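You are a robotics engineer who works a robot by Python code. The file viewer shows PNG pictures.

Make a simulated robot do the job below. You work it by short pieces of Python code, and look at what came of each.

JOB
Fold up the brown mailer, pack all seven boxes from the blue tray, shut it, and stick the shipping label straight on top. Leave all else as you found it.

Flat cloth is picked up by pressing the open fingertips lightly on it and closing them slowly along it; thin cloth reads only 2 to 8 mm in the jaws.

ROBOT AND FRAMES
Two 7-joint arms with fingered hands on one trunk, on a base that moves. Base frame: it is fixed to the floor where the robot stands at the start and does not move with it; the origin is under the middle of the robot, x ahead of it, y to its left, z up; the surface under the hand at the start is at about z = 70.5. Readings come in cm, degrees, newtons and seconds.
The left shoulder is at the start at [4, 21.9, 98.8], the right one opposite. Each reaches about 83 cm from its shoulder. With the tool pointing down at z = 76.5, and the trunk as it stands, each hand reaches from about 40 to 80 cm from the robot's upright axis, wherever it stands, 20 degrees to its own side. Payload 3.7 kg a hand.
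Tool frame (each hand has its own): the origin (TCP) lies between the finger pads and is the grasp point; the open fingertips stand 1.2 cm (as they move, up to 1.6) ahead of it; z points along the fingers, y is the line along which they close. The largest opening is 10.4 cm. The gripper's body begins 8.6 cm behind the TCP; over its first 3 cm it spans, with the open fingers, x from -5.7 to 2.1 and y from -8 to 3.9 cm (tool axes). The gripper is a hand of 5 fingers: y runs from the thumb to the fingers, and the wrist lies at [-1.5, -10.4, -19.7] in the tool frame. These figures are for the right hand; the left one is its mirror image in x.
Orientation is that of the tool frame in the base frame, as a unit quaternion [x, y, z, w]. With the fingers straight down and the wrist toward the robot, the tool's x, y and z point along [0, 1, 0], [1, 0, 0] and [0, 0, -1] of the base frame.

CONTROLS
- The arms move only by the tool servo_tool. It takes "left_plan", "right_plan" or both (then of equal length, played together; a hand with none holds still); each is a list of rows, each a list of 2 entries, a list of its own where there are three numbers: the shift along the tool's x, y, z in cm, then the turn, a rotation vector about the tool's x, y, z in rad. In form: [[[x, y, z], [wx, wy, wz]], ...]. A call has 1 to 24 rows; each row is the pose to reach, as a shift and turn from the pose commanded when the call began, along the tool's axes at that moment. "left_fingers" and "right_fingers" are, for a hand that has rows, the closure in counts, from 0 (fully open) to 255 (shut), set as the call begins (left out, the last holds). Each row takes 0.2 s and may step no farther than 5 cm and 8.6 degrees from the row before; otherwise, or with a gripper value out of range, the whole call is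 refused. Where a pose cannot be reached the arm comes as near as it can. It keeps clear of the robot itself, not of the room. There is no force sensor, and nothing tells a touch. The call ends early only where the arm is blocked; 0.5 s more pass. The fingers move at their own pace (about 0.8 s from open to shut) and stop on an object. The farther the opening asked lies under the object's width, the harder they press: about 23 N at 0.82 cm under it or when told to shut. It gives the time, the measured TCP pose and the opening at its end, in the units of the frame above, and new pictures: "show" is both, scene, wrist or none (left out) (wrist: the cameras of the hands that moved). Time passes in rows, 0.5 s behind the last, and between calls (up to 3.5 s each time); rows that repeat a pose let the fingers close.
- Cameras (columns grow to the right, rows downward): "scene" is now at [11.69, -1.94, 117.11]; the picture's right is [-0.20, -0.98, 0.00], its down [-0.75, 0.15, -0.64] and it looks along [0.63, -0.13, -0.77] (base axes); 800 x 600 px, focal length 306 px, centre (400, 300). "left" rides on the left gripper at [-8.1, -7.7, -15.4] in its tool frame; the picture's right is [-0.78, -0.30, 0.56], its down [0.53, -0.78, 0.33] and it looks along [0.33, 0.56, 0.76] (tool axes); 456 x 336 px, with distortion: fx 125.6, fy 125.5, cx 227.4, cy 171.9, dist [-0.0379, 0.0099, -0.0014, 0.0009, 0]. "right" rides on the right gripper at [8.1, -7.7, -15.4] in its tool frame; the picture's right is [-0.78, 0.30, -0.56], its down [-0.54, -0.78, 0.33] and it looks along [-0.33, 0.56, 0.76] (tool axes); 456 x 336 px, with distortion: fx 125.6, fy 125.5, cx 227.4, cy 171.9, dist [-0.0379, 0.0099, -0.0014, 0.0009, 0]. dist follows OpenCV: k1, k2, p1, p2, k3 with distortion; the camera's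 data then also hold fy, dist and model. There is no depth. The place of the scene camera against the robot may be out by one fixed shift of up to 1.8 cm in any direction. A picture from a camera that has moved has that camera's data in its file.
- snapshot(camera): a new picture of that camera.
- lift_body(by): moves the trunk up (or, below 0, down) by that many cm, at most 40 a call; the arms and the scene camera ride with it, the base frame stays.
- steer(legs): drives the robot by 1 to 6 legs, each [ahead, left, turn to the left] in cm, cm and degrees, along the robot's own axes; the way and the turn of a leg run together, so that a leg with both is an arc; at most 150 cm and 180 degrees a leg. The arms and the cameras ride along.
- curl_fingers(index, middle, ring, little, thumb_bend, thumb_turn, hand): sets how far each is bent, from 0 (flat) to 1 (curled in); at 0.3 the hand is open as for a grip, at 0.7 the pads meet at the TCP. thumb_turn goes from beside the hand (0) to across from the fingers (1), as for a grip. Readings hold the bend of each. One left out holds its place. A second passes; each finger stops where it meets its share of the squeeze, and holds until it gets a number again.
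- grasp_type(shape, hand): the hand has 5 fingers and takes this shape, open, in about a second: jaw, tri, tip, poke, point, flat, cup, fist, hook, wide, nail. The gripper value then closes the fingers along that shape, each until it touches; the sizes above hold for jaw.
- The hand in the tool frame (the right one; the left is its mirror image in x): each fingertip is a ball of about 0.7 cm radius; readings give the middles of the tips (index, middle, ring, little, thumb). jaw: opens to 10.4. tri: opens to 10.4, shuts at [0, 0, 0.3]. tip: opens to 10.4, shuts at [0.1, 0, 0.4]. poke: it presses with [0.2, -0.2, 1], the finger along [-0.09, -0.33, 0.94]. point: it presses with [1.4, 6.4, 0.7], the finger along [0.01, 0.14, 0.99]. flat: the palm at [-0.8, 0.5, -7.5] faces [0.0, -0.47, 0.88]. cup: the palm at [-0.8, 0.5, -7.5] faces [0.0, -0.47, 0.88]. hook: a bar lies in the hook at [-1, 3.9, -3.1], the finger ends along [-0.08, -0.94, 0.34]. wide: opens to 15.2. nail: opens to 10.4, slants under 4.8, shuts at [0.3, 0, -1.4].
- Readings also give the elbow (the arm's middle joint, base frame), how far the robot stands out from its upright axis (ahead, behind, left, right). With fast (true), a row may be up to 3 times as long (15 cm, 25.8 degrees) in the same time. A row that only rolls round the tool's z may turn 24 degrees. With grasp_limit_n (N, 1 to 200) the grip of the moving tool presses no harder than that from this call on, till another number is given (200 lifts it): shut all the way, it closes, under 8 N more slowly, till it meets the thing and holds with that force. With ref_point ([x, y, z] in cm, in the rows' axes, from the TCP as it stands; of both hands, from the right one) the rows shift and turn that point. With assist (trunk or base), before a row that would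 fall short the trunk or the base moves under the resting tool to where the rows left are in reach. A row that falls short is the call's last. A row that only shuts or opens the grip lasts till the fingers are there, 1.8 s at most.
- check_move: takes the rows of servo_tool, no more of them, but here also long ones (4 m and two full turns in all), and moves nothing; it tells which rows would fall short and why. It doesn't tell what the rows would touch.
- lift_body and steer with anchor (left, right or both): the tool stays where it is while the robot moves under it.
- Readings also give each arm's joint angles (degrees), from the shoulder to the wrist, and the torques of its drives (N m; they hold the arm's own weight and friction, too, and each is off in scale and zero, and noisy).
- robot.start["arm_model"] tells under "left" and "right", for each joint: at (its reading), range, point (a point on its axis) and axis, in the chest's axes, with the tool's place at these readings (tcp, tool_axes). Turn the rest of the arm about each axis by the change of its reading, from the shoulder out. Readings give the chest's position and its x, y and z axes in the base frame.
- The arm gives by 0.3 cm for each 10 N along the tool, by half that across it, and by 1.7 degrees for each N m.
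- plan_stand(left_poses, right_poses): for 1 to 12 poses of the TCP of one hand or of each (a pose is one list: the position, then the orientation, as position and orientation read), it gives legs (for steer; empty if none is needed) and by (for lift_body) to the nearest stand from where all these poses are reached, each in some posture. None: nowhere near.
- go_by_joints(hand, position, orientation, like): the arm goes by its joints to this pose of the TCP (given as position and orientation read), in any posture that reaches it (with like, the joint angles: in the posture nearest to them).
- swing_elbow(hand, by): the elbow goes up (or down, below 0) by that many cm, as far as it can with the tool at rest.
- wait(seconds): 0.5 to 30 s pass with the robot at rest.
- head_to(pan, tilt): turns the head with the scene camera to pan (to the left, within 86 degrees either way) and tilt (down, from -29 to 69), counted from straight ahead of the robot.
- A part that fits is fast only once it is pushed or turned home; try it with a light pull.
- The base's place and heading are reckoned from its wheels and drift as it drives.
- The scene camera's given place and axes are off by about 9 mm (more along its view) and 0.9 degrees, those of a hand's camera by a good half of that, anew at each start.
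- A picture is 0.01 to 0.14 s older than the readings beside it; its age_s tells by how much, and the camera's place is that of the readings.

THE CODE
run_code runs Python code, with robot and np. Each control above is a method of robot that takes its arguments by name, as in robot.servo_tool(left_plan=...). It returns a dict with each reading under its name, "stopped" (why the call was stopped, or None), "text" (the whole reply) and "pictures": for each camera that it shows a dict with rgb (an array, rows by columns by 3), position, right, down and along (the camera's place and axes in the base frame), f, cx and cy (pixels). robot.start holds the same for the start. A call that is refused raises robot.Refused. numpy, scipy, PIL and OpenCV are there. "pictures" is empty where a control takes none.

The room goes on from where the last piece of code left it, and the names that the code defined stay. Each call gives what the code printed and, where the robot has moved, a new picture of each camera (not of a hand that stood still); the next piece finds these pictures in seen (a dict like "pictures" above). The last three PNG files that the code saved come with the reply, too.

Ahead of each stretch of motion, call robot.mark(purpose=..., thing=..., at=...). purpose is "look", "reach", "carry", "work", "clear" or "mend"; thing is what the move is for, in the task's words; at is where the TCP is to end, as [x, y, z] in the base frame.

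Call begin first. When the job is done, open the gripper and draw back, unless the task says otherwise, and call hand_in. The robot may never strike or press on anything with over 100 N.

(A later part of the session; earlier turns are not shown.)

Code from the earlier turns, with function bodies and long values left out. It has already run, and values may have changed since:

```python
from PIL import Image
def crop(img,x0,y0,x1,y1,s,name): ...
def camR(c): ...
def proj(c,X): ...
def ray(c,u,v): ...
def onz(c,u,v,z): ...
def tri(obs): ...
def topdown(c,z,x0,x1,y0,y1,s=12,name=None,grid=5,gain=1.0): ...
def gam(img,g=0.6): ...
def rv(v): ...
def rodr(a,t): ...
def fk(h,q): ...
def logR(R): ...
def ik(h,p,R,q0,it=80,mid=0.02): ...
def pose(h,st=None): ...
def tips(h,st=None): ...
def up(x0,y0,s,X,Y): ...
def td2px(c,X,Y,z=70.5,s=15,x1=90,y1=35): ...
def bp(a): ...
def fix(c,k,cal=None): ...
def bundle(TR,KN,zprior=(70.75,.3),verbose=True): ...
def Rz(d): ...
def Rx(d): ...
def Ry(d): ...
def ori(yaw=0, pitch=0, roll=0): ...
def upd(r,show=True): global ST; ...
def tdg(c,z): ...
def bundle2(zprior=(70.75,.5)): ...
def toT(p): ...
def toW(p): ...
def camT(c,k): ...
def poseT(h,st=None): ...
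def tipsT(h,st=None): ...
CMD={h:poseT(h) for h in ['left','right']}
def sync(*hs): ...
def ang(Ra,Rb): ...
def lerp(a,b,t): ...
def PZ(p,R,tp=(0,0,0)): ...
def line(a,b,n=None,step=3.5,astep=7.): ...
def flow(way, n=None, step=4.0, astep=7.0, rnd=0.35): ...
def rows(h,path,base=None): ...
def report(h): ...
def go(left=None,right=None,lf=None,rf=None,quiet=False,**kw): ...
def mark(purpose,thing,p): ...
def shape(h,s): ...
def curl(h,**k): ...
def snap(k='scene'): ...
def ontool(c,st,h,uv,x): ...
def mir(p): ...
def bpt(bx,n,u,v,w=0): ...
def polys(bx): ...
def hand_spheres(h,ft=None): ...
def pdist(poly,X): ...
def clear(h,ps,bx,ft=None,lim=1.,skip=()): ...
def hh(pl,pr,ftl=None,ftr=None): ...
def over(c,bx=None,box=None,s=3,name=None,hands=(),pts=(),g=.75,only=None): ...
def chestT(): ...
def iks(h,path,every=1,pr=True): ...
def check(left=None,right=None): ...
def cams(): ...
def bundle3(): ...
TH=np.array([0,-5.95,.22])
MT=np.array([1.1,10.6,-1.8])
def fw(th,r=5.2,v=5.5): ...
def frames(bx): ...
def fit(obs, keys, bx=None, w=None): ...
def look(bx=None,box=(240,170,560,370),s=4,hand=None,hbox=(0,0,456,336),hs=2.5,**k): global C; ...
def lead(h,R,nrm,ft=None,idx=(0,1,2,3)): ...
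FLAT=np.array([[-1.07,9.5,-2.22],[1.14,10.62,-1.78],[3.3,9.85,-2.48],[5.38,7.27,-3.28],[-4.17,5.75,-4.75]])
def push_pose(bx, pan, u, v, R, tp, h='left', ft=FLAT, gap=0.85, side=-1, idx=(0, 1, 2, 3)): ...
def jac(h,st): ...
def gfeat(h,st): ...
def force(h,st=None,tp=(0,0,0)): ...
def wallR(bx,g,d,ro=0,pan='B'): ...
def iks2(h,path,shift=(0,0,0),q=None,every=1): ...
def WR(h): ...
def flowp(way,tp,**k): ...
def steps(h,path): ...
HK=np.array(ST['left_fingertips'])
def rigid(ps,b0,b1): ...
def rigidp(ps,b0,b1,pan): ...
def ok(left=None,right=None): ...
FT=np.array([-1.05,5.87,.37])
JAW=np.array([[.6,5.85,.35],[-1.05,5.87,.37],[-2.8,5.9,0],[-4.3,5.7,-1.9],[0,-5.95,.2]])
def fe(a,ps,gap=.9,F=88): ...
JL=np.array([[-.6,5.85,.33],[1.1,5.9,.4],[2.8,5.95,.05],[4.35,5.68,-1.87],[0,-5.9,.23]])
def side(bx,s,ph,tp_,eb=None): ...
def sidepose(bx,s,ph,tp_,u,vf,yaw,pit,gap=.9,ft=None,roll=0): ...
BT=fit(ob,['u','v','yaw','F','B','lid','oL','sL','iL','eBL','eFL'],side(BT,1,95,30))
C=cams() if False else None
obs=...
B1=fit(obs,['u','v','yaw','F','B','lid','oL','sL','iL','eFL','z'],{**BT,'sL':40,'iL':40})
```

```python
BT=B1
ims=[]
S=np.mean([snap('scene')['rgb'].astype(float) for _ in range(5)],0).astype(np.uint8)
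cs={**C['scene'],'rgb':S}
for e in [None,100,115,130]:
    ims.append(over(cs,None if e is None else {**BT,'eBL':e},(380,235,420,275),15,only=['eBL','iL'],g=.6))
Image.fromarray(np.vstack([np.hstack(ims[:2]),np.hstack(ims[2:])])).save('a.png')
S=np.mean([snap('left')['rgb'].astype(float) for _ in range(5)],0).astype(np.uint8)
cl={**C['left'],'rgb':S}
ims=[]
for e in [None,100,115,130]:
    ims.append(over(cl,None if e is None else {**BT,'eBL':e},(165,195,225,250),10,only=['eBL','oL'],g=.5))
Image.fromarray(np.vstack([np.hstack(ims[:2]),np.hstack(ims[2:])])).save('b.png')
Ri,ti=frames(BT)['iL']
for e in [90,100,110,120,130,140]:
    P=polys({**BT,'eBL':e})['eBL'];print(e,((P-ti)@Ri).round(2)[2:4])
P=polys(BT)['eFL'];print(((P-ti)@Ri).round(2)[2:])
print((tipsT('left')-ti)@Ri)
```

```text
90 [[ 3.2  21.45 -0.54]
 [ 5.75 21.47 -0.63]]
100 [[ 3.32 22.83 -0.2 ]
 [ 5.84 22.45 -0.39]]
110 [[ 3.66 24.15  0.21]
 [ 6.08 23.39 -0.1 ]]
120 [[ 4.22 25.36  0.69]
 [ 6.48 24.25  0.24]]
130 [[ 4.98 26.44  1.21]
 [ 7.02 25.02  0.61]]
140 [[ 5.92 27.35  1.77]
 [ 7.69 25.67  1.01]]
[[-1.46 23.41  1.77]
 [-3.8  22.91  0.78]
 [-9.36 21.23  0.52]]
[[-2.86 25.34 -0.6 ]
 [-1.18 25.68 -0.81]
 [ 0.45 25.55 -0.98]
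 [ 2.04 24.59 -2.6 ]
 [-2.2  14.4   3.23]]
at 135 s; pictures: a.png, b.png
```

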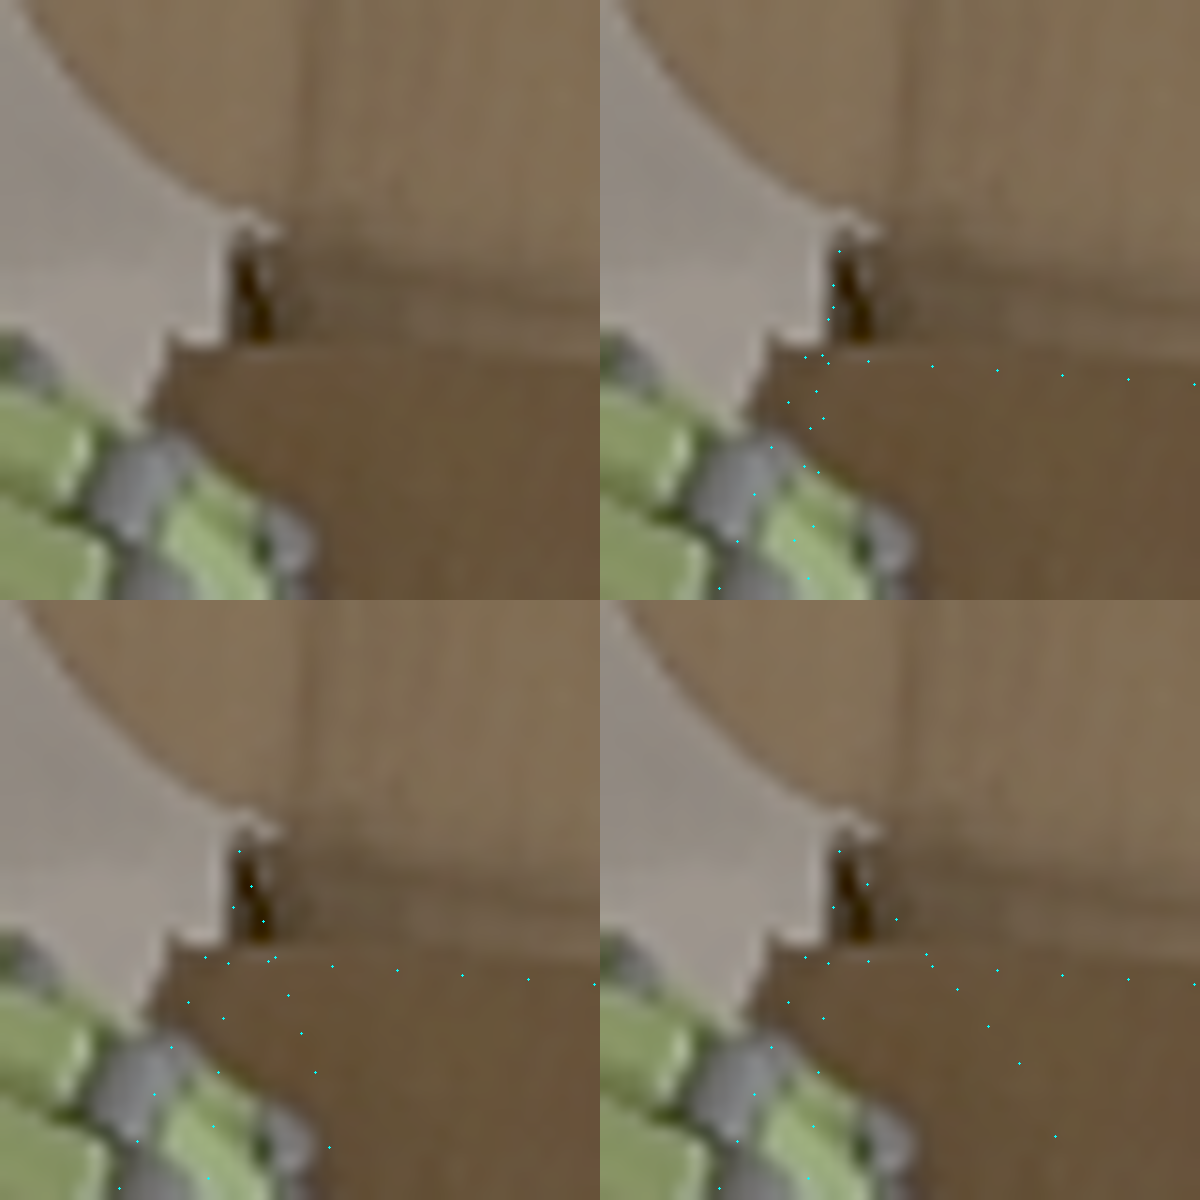

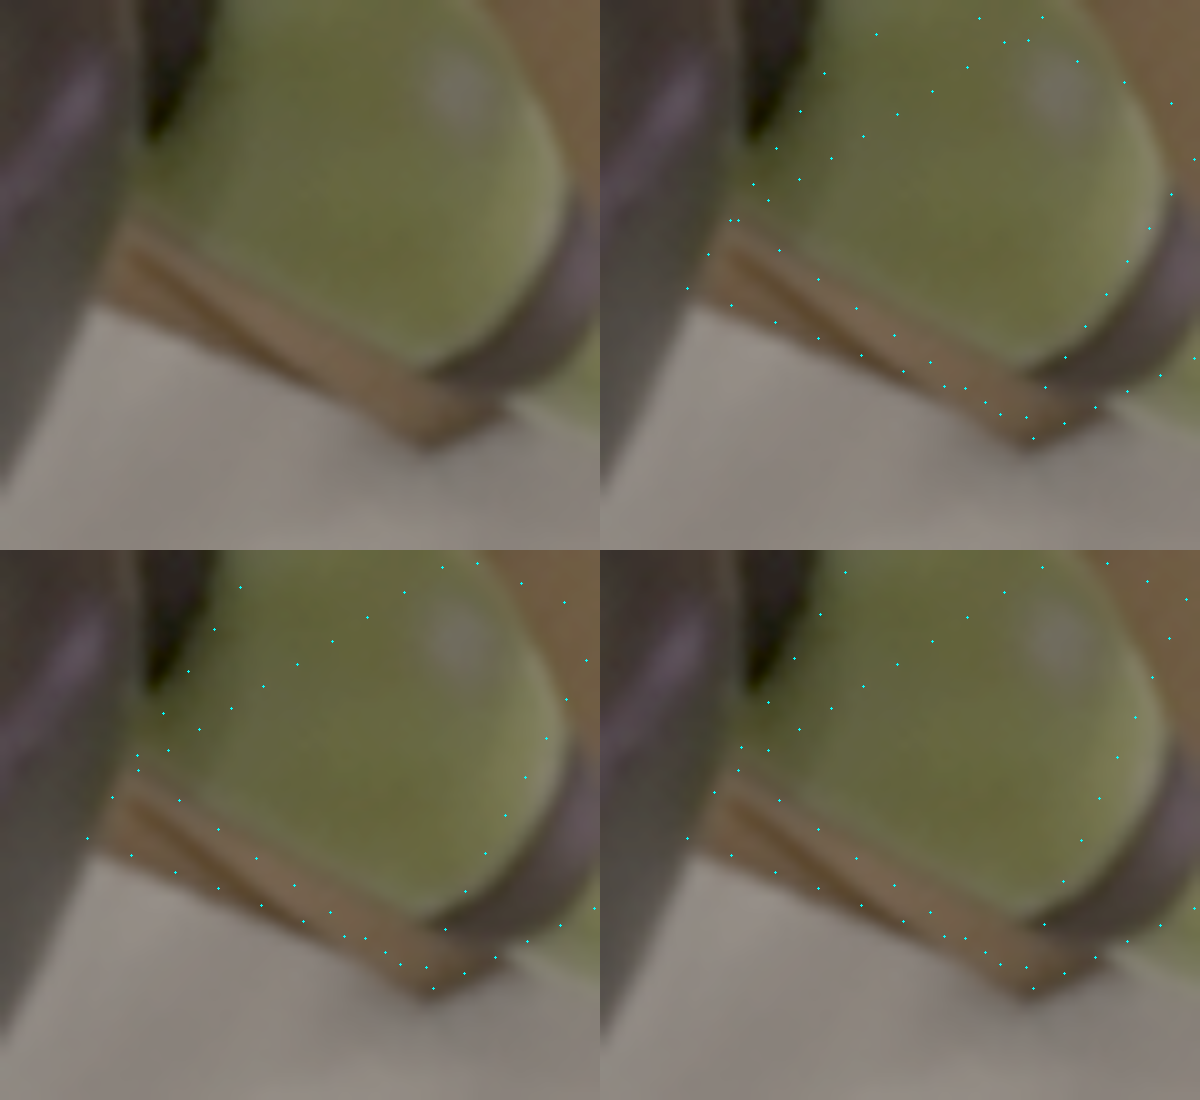

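```python
BT['eBL']=113
def hookpose(bx,R,v=0,depth=3.,gap=.1,ft=JAW):
    # fingertips 'depth' under the tuck's top edge, behind it; shift along box u till touching
    e=bpt(bx,'tuck',40.3,v);ud=Rz(bx['yaw'])@[1,0,0]
    p=e+[0,0,-depth]+ud*4-R@ft[1]
    ns,X,r=hand_spheres('right',ft);pl=polys(bx)['tuck'];m=[i for i,n in enumerate(ns) if n[:3] in('idx','mid','rng','lit')]
    for k in range(200):
        d=(pdist(pl,X[m]@R.T+p)-r[m]-.15).min()
        if d<gap:break
        p=p-ud*.05
    return (p,R)
for yw,pt in[(10,15),(10,30),(20,30),(5,40)]:
    R=ori(yw,pt)
    b1={**BT,'B':90,'lid':5}
    a=hookpose(BT,R,gap=1.);b=hookpose(b1,R)
    over_=(a[0]+[0,0,4.5],R)
    w=[CMD['right'],(CMD['right'][0]+[-.5,0,12],CMD['right'][1]),(over_[0]+[-10,2,1],R),over_,a]
    path=flow(w)
    print(yw,pt,a[0],b[0],len(path),clear('right',a,BT,JAW,2),clear('right',b,b1,JAW,2))
    iks('right',path+line(a,b),every=5)
```

```text
10 15 [ 11.04 -14.58  25.69] [ -2.26 -11.12  27.5 ] 14 ['tuck/idxP 0.9'] ['tuck/idx 0.1']
0 e0.0 m14(j4) [ 48.  41. -83. 130.  18. -94.  89.] elbow [-27. -41.  22.]
5 e0.0 m9(j4) [ 92.  45. -93. 135.  49. -87.  91.] elbow [-22. -43.  40.]
10 e0.0 m34(j4) [ 95.  45. -81. 110.  54. -71.  59.] elbow [-22. -43.  41.]
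15 e0.0 m29(j4) [ 84.  46. -76. 115.  46. -74.  62.] elbow [-22. -43.  37.]
17 e0.0 m15(j4) [ 92.  47. -82. 129.  48. -80.  74.] elbow [-23. -44.  40.]
10 30 [ 11.53 -14.49  24.23] [ -0.95 -11.25  26.04] 14 ['lid/th 1.6', 'tuck/idxP -0.2'] ['tuck/idxP -0.2']
0 e0.0 m14(j4) [ 48.  41. -83. 130.  18. -94.  89.] elbow [-27. -41.  22.]
5 e0.0 m6(j4) [ 88.  46. -93. 138.  38. -89.  93.] elbow [-22. -43.  38.]
10 e0.0 m25(j4) [ 79.  49. -73. 119.  29. -67.  66.] elbow [-24. -44.  36.]
15 e0.0 m22(j4) [ 67.  47. -67. 122.  21. -69.  65.] elbow [-24. -44.  31.]
17 e0.0 m9(j4) [ 67.  47. -67. 135.  19. -81.  70.] elbow [-24. -44.  31.]
20 30 [ 11.59 -15.42  24.23] [ -0.89 -12.18  26.04] 14 ['lid/th 0.9', 'tuck/idxP -0.3'] ['tuck/idxP -0.3']
0 e0.0 m14(j4) [ 48.  41. -83. 130.  18. -94.  89.] elbow [-27. -41.  22.]
5 e0.0 m5(j4) [ 84.  49. -89. 139.  37. -85.  87.] elbow [-24. -45.  37.]
10 e0.0 m27(j4) [ 75.  54. -68. 117.  38. -54.  53.] elbow [-26. -46.  35.]
15 e0.0 m24(j4) [ 65.  53. -63. 120.  30. -55.  54.] elbow [-27. -46.  31.]
17 e0.0 m10(j4) [ 63.  55. -62. 134.  27. -65.  60.] elbow [-28. -47.  31.]
5 40 [ 12.09 -13.98  23.36] [ -0.39 -10.73  25.17] 14 ['lid/th 0.2', 'tuck/idxP -0.9'] ['tuck/idxP -0.9']
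0 e0.0 m14(j4) [ 48.  41. -83. 130.  18. -94.  89.] elbow [-27. -41.  22.]
5 e0.0 m5(j4) [ 86.  44. -95. 139.  31. -93.  97.] elbow [-22. -42.  37.]
10 e0.0 m22(j4) [ 66.  45. -66. 122.   7. -72.  70.] elbow [-24. -43.  30.]
15 e0.0 m21(j4) [ 52.  42. -60. 123.  -1. -72.  67.] elbow [-25. -42.  25.]
17 e0.0 m8(j4) [ 40.  35. -50. 136.  -6. -84.  57.] elbow [-27. -39.  20.]
at 135 s; pictures: none, as the robot has not moved
```

```python
R=ori(8,12)
b1={**BT,'B':90,'lid':4}
a=hookpose(BT,R,depth=2.4,gap=.6);b=hookpose(b1,R,depth=2.4)
bm={**BT,'B':80,'lid':4};m_=hookpose(bm,R,depth=2.4)
c0=CMD['right']
w=[c0,(c0[0]+[0.3,0,10.5],c0[1]),(a[0]+[-8,1.5,5.6],R),(a[0]+[0.8,0,5.2],R),a]
path=flow(w,step=4.4)
for p in path: print(p[0].round(1),clear('right',p,BT,JAW,1.2),hh(CMD['left'],p,JL,JAW))
print(a[0],m_[0],b[0],steps('right',path))
pull=line(a,m_,3)+line(m_,b,3)
iks('right',path+pull,every=3);print(ok(right=path+pull))
```

```text
[-13.8 -11.1   3.1] ['F/thP 0.1'] (np.float64(10.0), 'idx', 'idxP')
[-13.7 -11.2   7.2] [] (np.float64(9.9), 'mid', 'idx')
[-12.5 -11.3  11.1] [] (np.float64(9.8), 'mid', 'idx')
[-10.5 -11.4  14.7] [] (np.float64(10.5), 'rng', 'idx')
[ -8.2 -11.7  18.1] [] (np.float64(12.1), 'lit', 'idx')
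[ -5.8 -11.9  21.4] [] (np.float64(14.3), 'lit', 'idx')
[ -3.3 -12.1  24.7] [] (np.float64(17.0), 'rngP', 'idx')
[ -0.8 -12.4  27.9] [] (np.float64(18.8), 'midP', 'th')
[  2.1 -12.7  30.7] [] (np.float64(20.8), 'midP', 'th')
[  5.9 -13.3  32. ] [] (np.float64(22.4), 'rngP', 'th')
[  9.9 -14.   31.5] [] (np.float64(23.2), 'rngP', 'th')
[ 10.4 -14.2  28.4] [] (np.float64(21.5), 'lit', 'th')
[ 10.2 -14.2  26.6] ['tuck/idx 0.6'] (np.float64(20.2), 'lit', 'th')
[ 10.17 -14.17  26.59] [  2.95 -12.29  28.24] [ -2.39 -10.9   28.43] (np.float64(4.11), np.float64(3.0), 13)
0 e0.0 m14(j4) [ 48.  41. -83. 130.  19. -94.  89.] elbow [-27. -41.  22.]
3 e0.0 m9(j4) [ 84.  43. -95. 135.  44. -91.  96.] elbow [-21. -42.  36.]
6 e0.0 m18(j4) [ 96.  46. -89. 126.  54. -83.  80.] elbow [-22. -43.  42.]
9 e0.0 m37(j4) [100.  43. -84. 107.  59. -74.  60.] elbow [-22. -42.  44.]
12 e0.0 m45(j4) [ 89.  41. -80.  99.  52. -69.  55.] elbow [-21. -41.  39.]
15 e0.0 m28(j4) [ 92.  44. -80. 116.  52. -78.  65.] elbow [-22. -43.  40.]
18 e0.0 m18(j4) [ 98.  45. -85. 126.  54. -82.  76.] elbow [-22. -43.  43.]
True
at 137 s; pictures: scene
```

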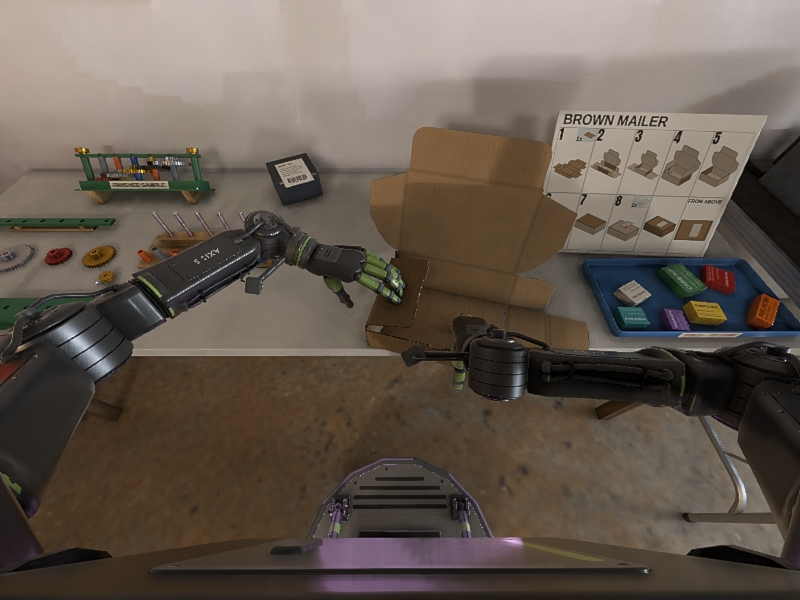

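```python
mark('reach','mailer lid top edge',a[0])
go(right=path)
look(BT,hand=['right'],box=(260,80,600,400),s=3,only=['tuck','iL','F'])
```

```text
right T [ 10.23 -14.11  26.62] err [0.06 0.05 0.03] rot err [-0.13  0.21 -0.26] w 9.73 q [ 75.  37. -61. 100.  45. -78.  48.] tau [14.6, 1.62, 6.58, 1.33, -0.56, 0.55, -0.19]
at 142 s; pictures: scene, right, a.png, b.png
```

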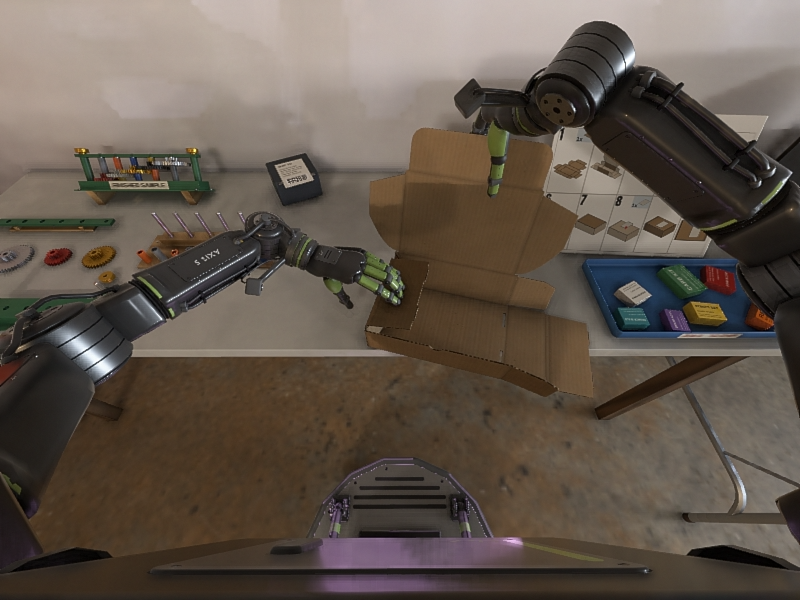

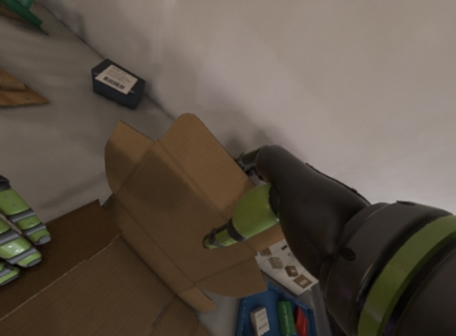

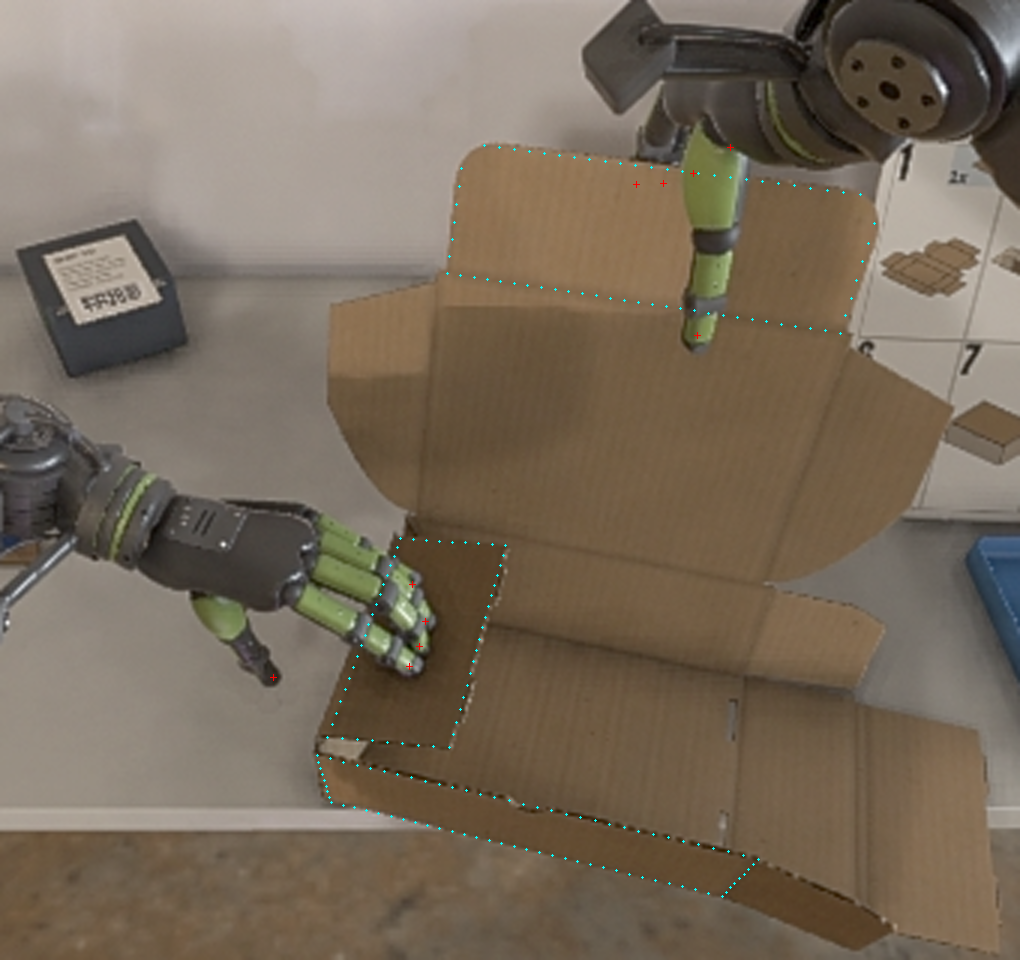

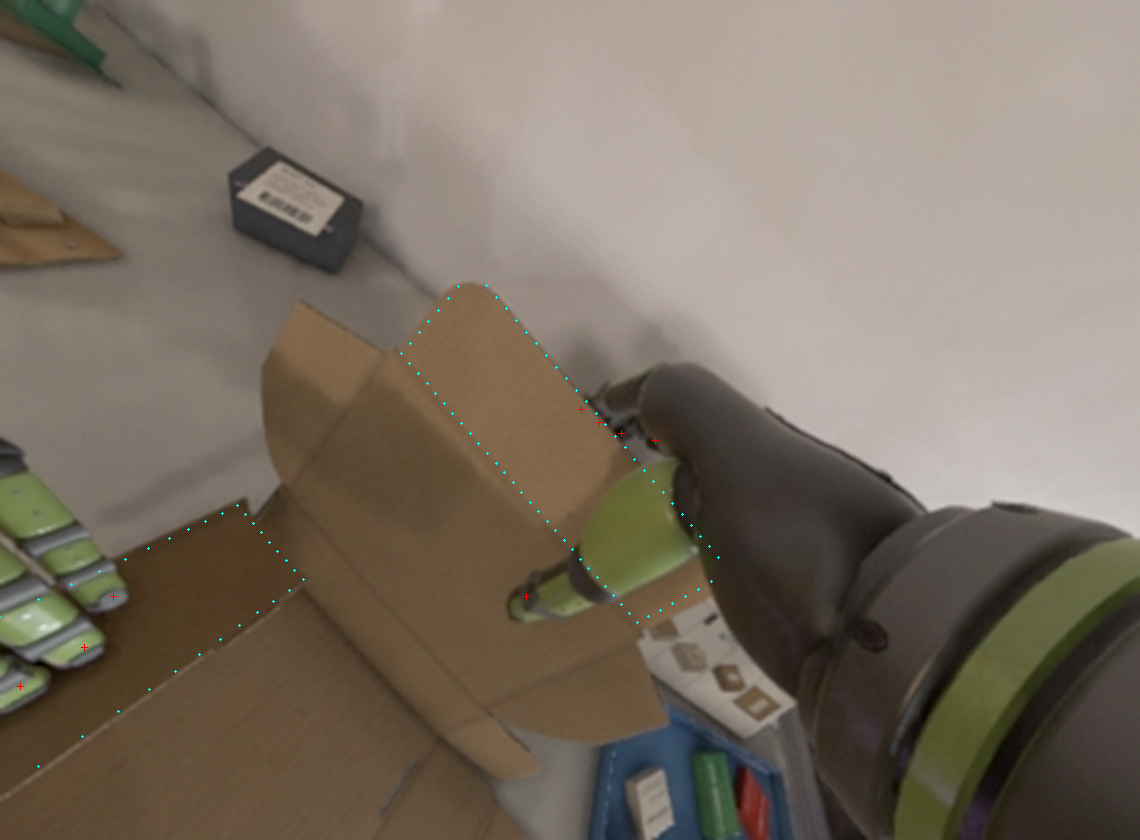

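```python
KEEP={'tray_scene':seen['scene'],'lid_right':C['right']}
vd=Rz(BT['yaw'])@np.array([0,1.,0]);ud=Rz(BT['yaw'])@np.array([1.,0,0])
l0=CMD['left'];l1=(l0[0]+vd*.45+[0,0,.25],l0[1])
mark('work','mailer back wall',b[0])
go(left=line(l0,l1,2),right=pull)
look(None,hand=['right','left'],box=(260,80,600,400),s=3)
```

```text
left T [-4.33  5.98  6.69] err [-0.08  0.25  0.08] rot err [0.11 0.1  0.13] w 9.49 q [ 55.  34. -69.  70. -47.  70.  88.] tau [15.17, 0.76, 5.64, 3.62, 0.7, 0.16, -0.02]
right T [ -2.43 -10.97  28.46] err [-0.04 -0.07  0.03] rot err [ 0.04 -0.12 -0.32] w 9.72 q [ 76.  40. -60. 127.  46. -97.  65.] tau [11.99, 0.83, 5.82, 0.08, -0.58, 0.43, -0.24]
at 145 s; pictures: scene, right, left, a.png, b.png, c.png
```

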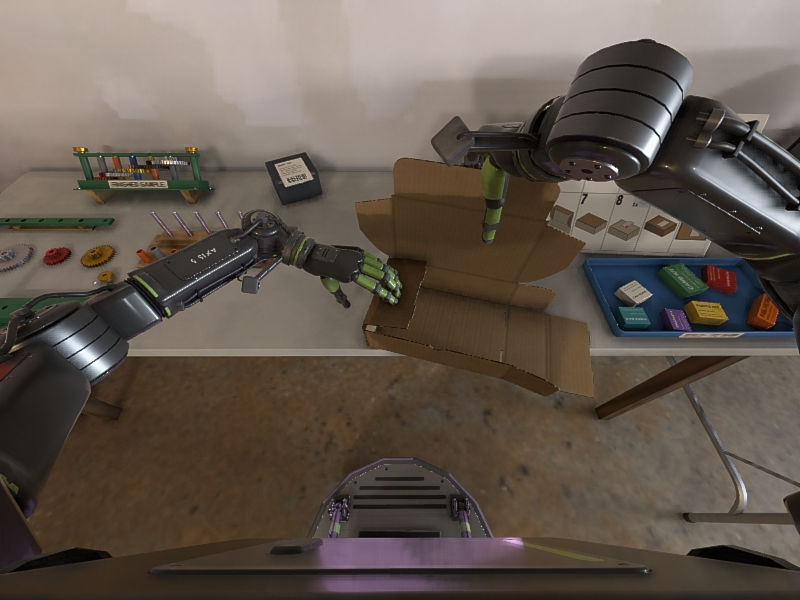

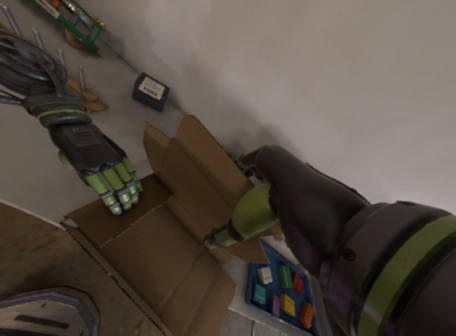

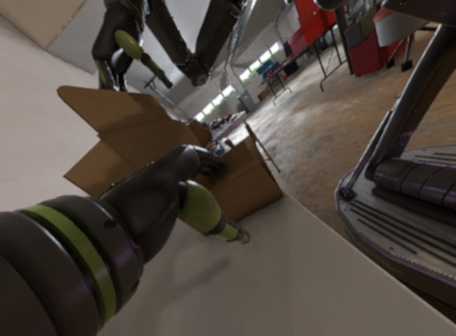

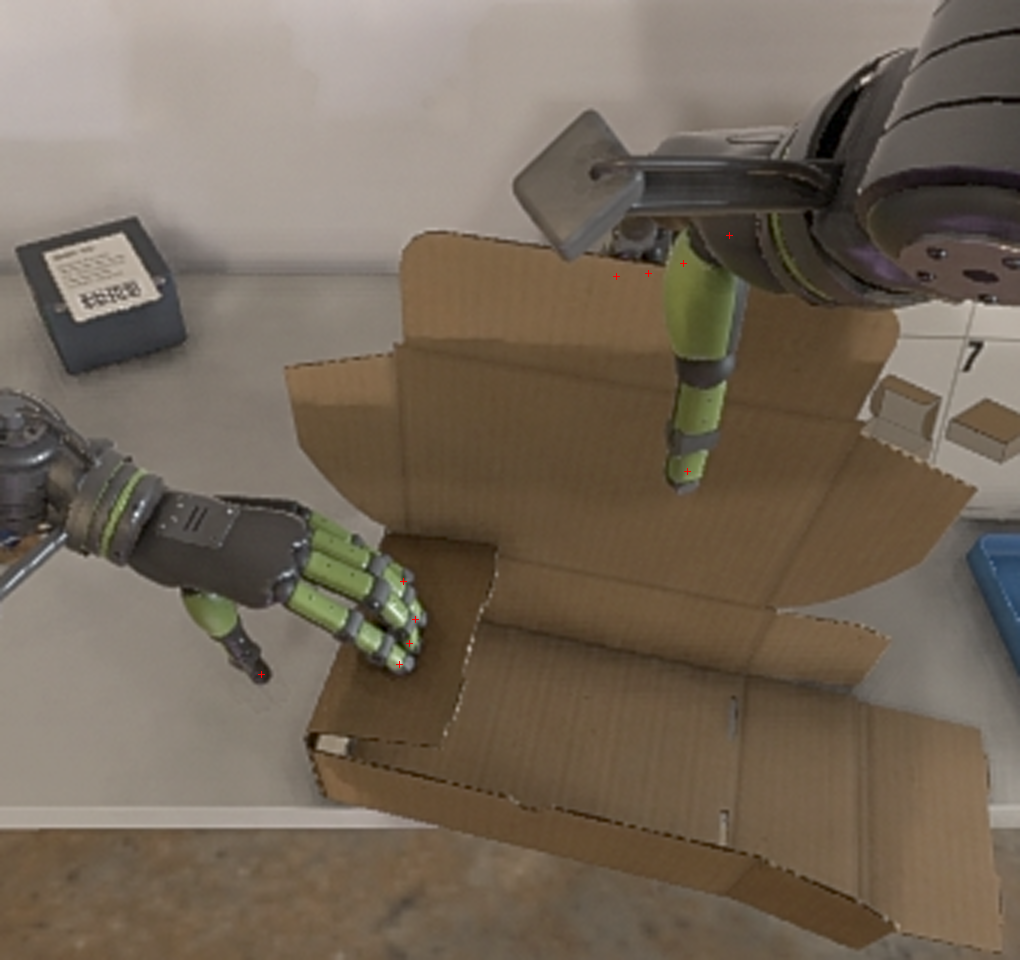

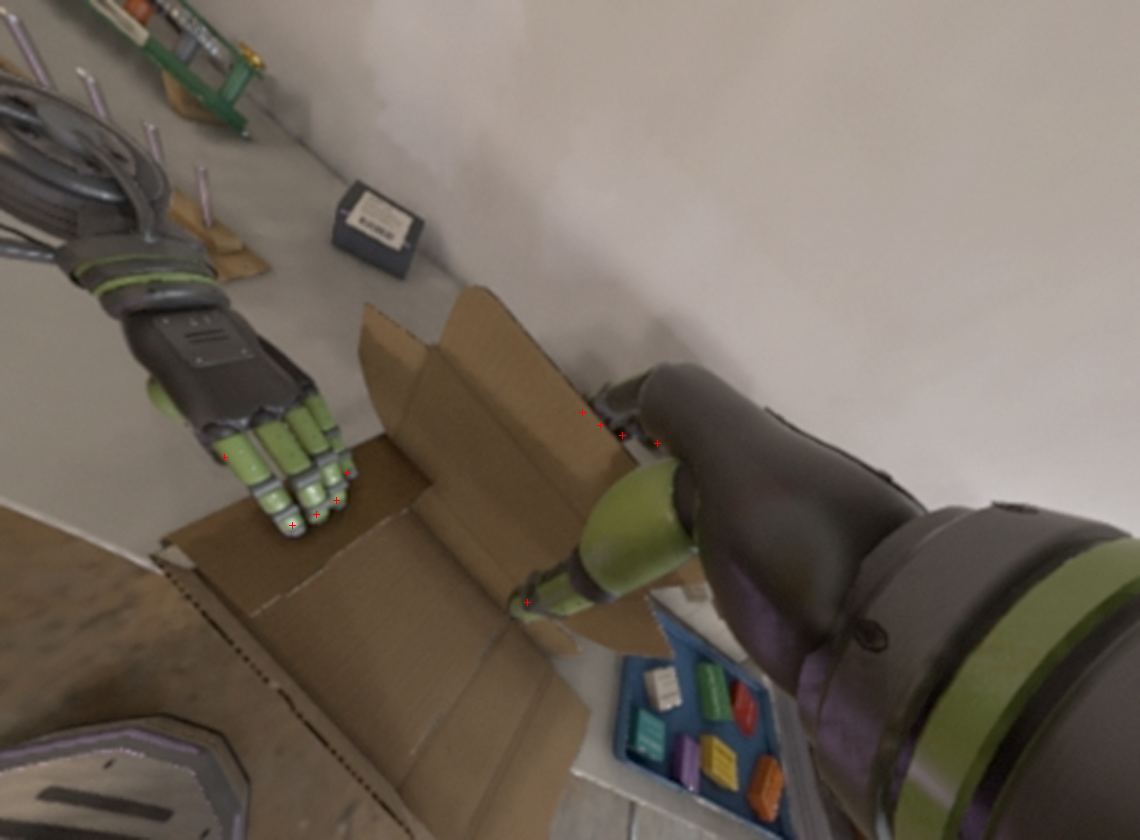

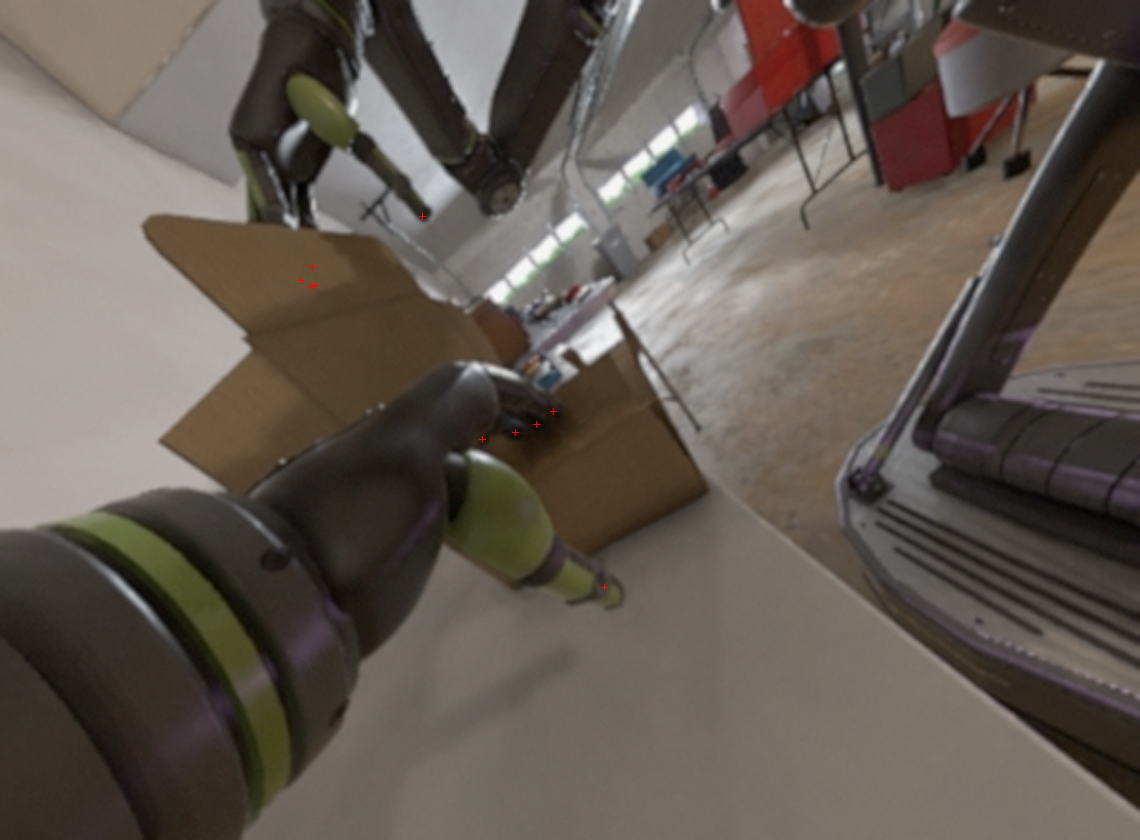

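```python
KEEP['tray_right']=C['right'];KEEP['tray_scene2']=C['scene']
obs=[(C['scene'],(260,80,3),[('iL',-8,29.25,441,745),('iL',8,29.25,497,546),('oL',-8.65,21.05,306,740),('F',-16.35,12.9,315,752),('base',-8.6,13.0,326,797),('lid',33.2,12.1,402,343),('lid',33.2,-12.1,860,422),('B',16.4,-12.5,778,609),('base',8.6,-12.9,745,677),('wL',30.2,18.9,286,369),('wR',30.2,-18.9,975,489),('eBR',14.8,-21.05,888,638),('F',-16.35,-12.9,757,857),('base',-8.6,-12.9,723,897),('iR',8,-29.25,980,729),('iR',-8,-29.25,1000,951)]),
(C['right'],(0,0,2.5),[('iL',-8,29.25,252,616),('iL',8,29.25,431,484),('oL',-8.65,21.05,160,541),('F',-16.35,12.9,151,556),('wL',30.2,18.9,365,303)]),
(C['left'],(0,0,2.5),[('base',-8.65,13.3,708,491),('oL',-8.65,21.05,659,403),('iL',-8,29.25,611,353),('base',8.7,13.3,514,589),('wL',30.2,18.9,160,441),('lid',33.2,12.1,247,337)])]
B2=fit(obs,['u','v','yaw','F','B','lid','oL','sL','iL','eBR','z'],{**BT,'B':88})
ims=[over(C['scene'],{**B2,'eFL':e} if e else None,(355,310,395,350),15,only=['eFL'],g=.7) for e in(None,90,100,107)]
Image.fromarray(np.vstack([np.hstack(ims[:2]),np.hstack(ims[2:])])).save('a.png')
ims=[over(C['right'],{**B2,'eFL':e} if e else None,(55,205,95,245),15,only=['eFL'],g=.7) for e in(None,90,100,107)]
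Image.fromarray(np.vstack([np.hstack(ims[:2]),np.hstack(ims[2:])])).save('b.png')
over(C['scene'],B2,(260,80,600,400),3,'c.png');
```

```text
{'u': -5.7, 'v': -8.71, 'yaw': -14.83, 'F': 84.58, 'B': 91.5, 'lid': 3.3, 'oL': 87.5, 'sL': 39.03, 'iL': 47.71, 'eBR': -7.14, 'z': 0.1} rms 1.21 max 7.0
at 145 s; pictures: a.png, b.png, c.png
```

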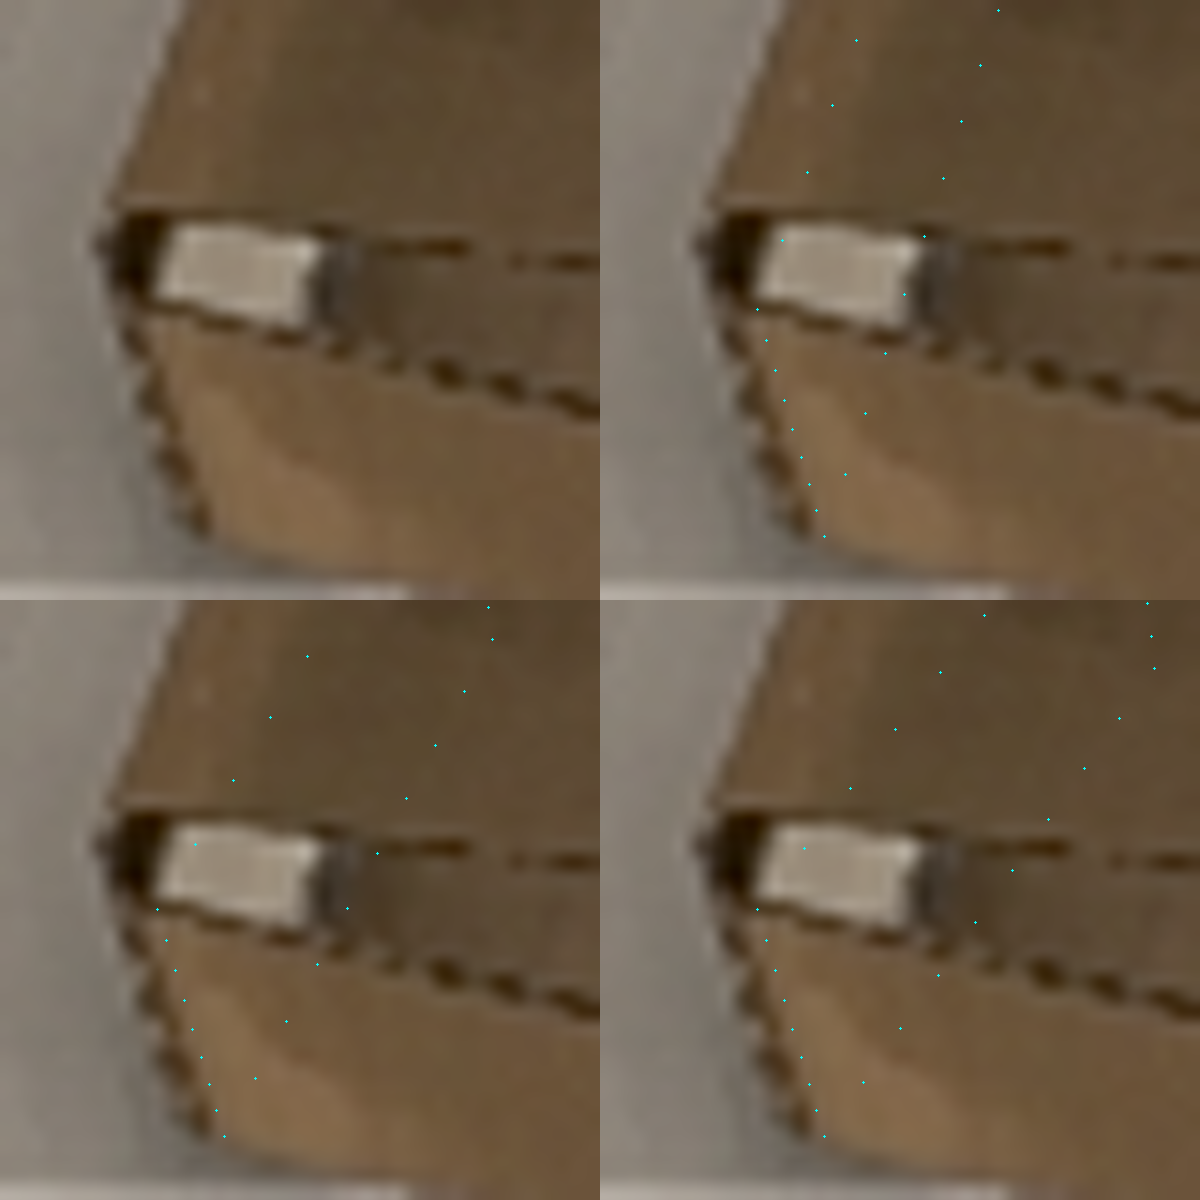

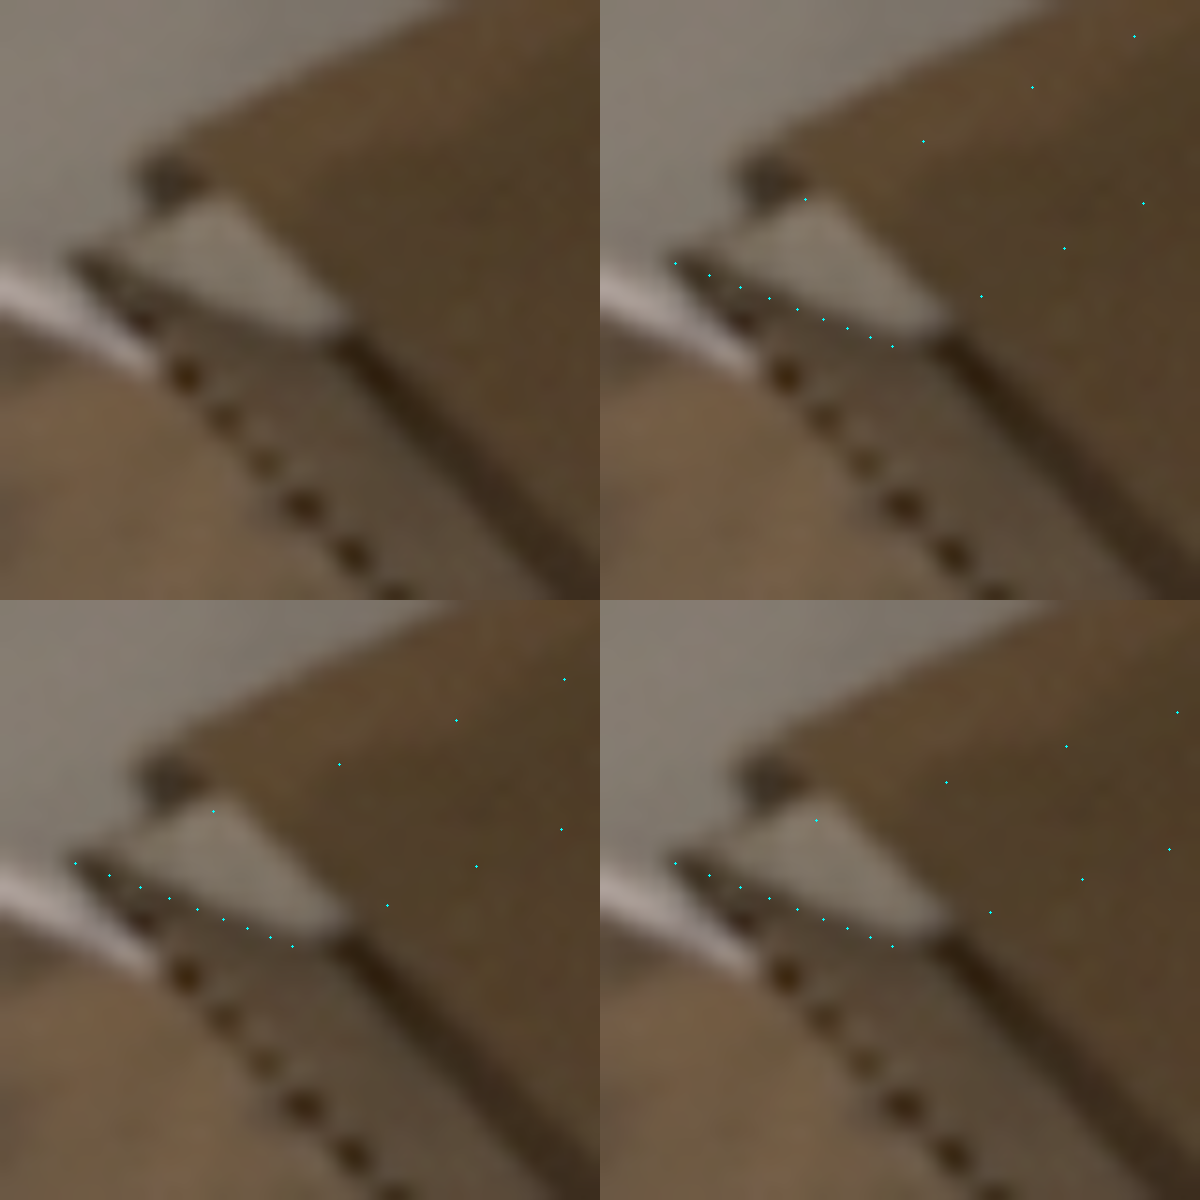

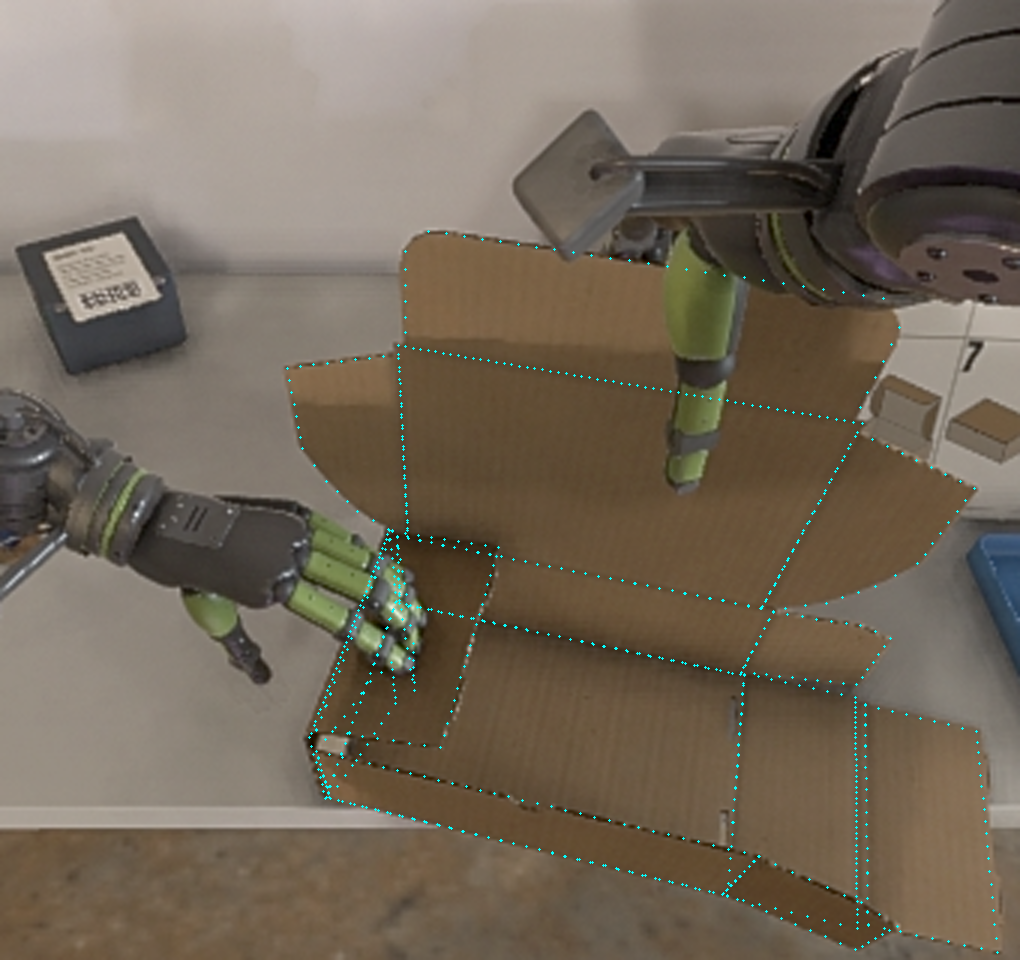

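```python
BT={**B2,'eFL':92,'eBL':95,'z':0}
def inbox(p,bx=None):
    R0,t0=frames(bx or BT)['base'];return (np.array(p)-t0)@R0
def frombox(p,bx=None):
    R0,t0=frames(bx or BT)['base'];return np.array(p,float)@R0.T+t0
print(inbox(tipsT('left')), inbox(CMD['left'][0]+CMD['left'][1]@JL[1]), inbox(bpt(BT,'iL',0,21.7)))
u0=inbox(CMD['left'][0]+CMD['left'][1]@JL[1])[0]
pl=[]
for v_,z_,pt in[(9.05,8.5,29),(8.85,7.6,26),(8.85,6.8,23),(9.0,6.1,20.5),(9.15,5.7,19)]:
    pl.append(PZ(frombox([u0,v_,z_]),ori(BT['yaw']-90,pt),JL[1]))
    print(inbox(pl[-1][0]+pl[-1][1]@JL[4]).round(1))
be={**BT,'oL':89,'sL':68,'iL':68}
print(clear('left',pl[-1],be,JL,1.))
r0=CMD['right'];r1=(r0[0]+ud*1.2,r0[1])
print(ok(left=pl,right=line(r0,r1,2)))
mark('work','mailer left inner wall',pl[-1][0])
go(left=pl,right=line(r0,r1,2))
look(None,hand=['right','left'],box=(300,200,500,380),s=5,hbox=(0,100,300,330),hs=3.5)
```

```text
[[-3.03  9.48  9.36]
 [-1.31  9.31  9.28]
 [ 0.28  9.37  9.76]
 [ 1.87 10.61 11.17]
 [-2.43 19.53  3.56]] [-1.21  9.07  9.31] [ 0.   13.16  8.36]
[-2.3 19.5  2.9]
[-2.3 19.5  2.6]
[-2.3 19.8  2.3]
[-2.3 20.1  2.1]
[-2.3 20.4  2. ]
['sL/lit 0.9', 'iL/idx 0.0']
True
left T [-4.06  6.34  4.39] err [0.07 0.1  0.23] rot err [-0.38  0.01 -0.  ] w 9.41 q [ 59.  34. -75.  74. -56.  65.  94.] tau [14.8, 1.41, 5.32, 2.58, -0.16, -0.18, 0.0]
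right T [ -1.14 -11.2   28.43] err [ 0.09  0.   -0.  ] rot err [ 0.1   0.12 -0.15] w 9.43 q [ 76.  40. -60. 125.  46. -95.  63.] tau [12.13, 1.85, 6.0, 0.44, -0.67, 0.32, -0.19]
at 150 s; pictures: scene, right, left, a.png, b.png, c.png
```

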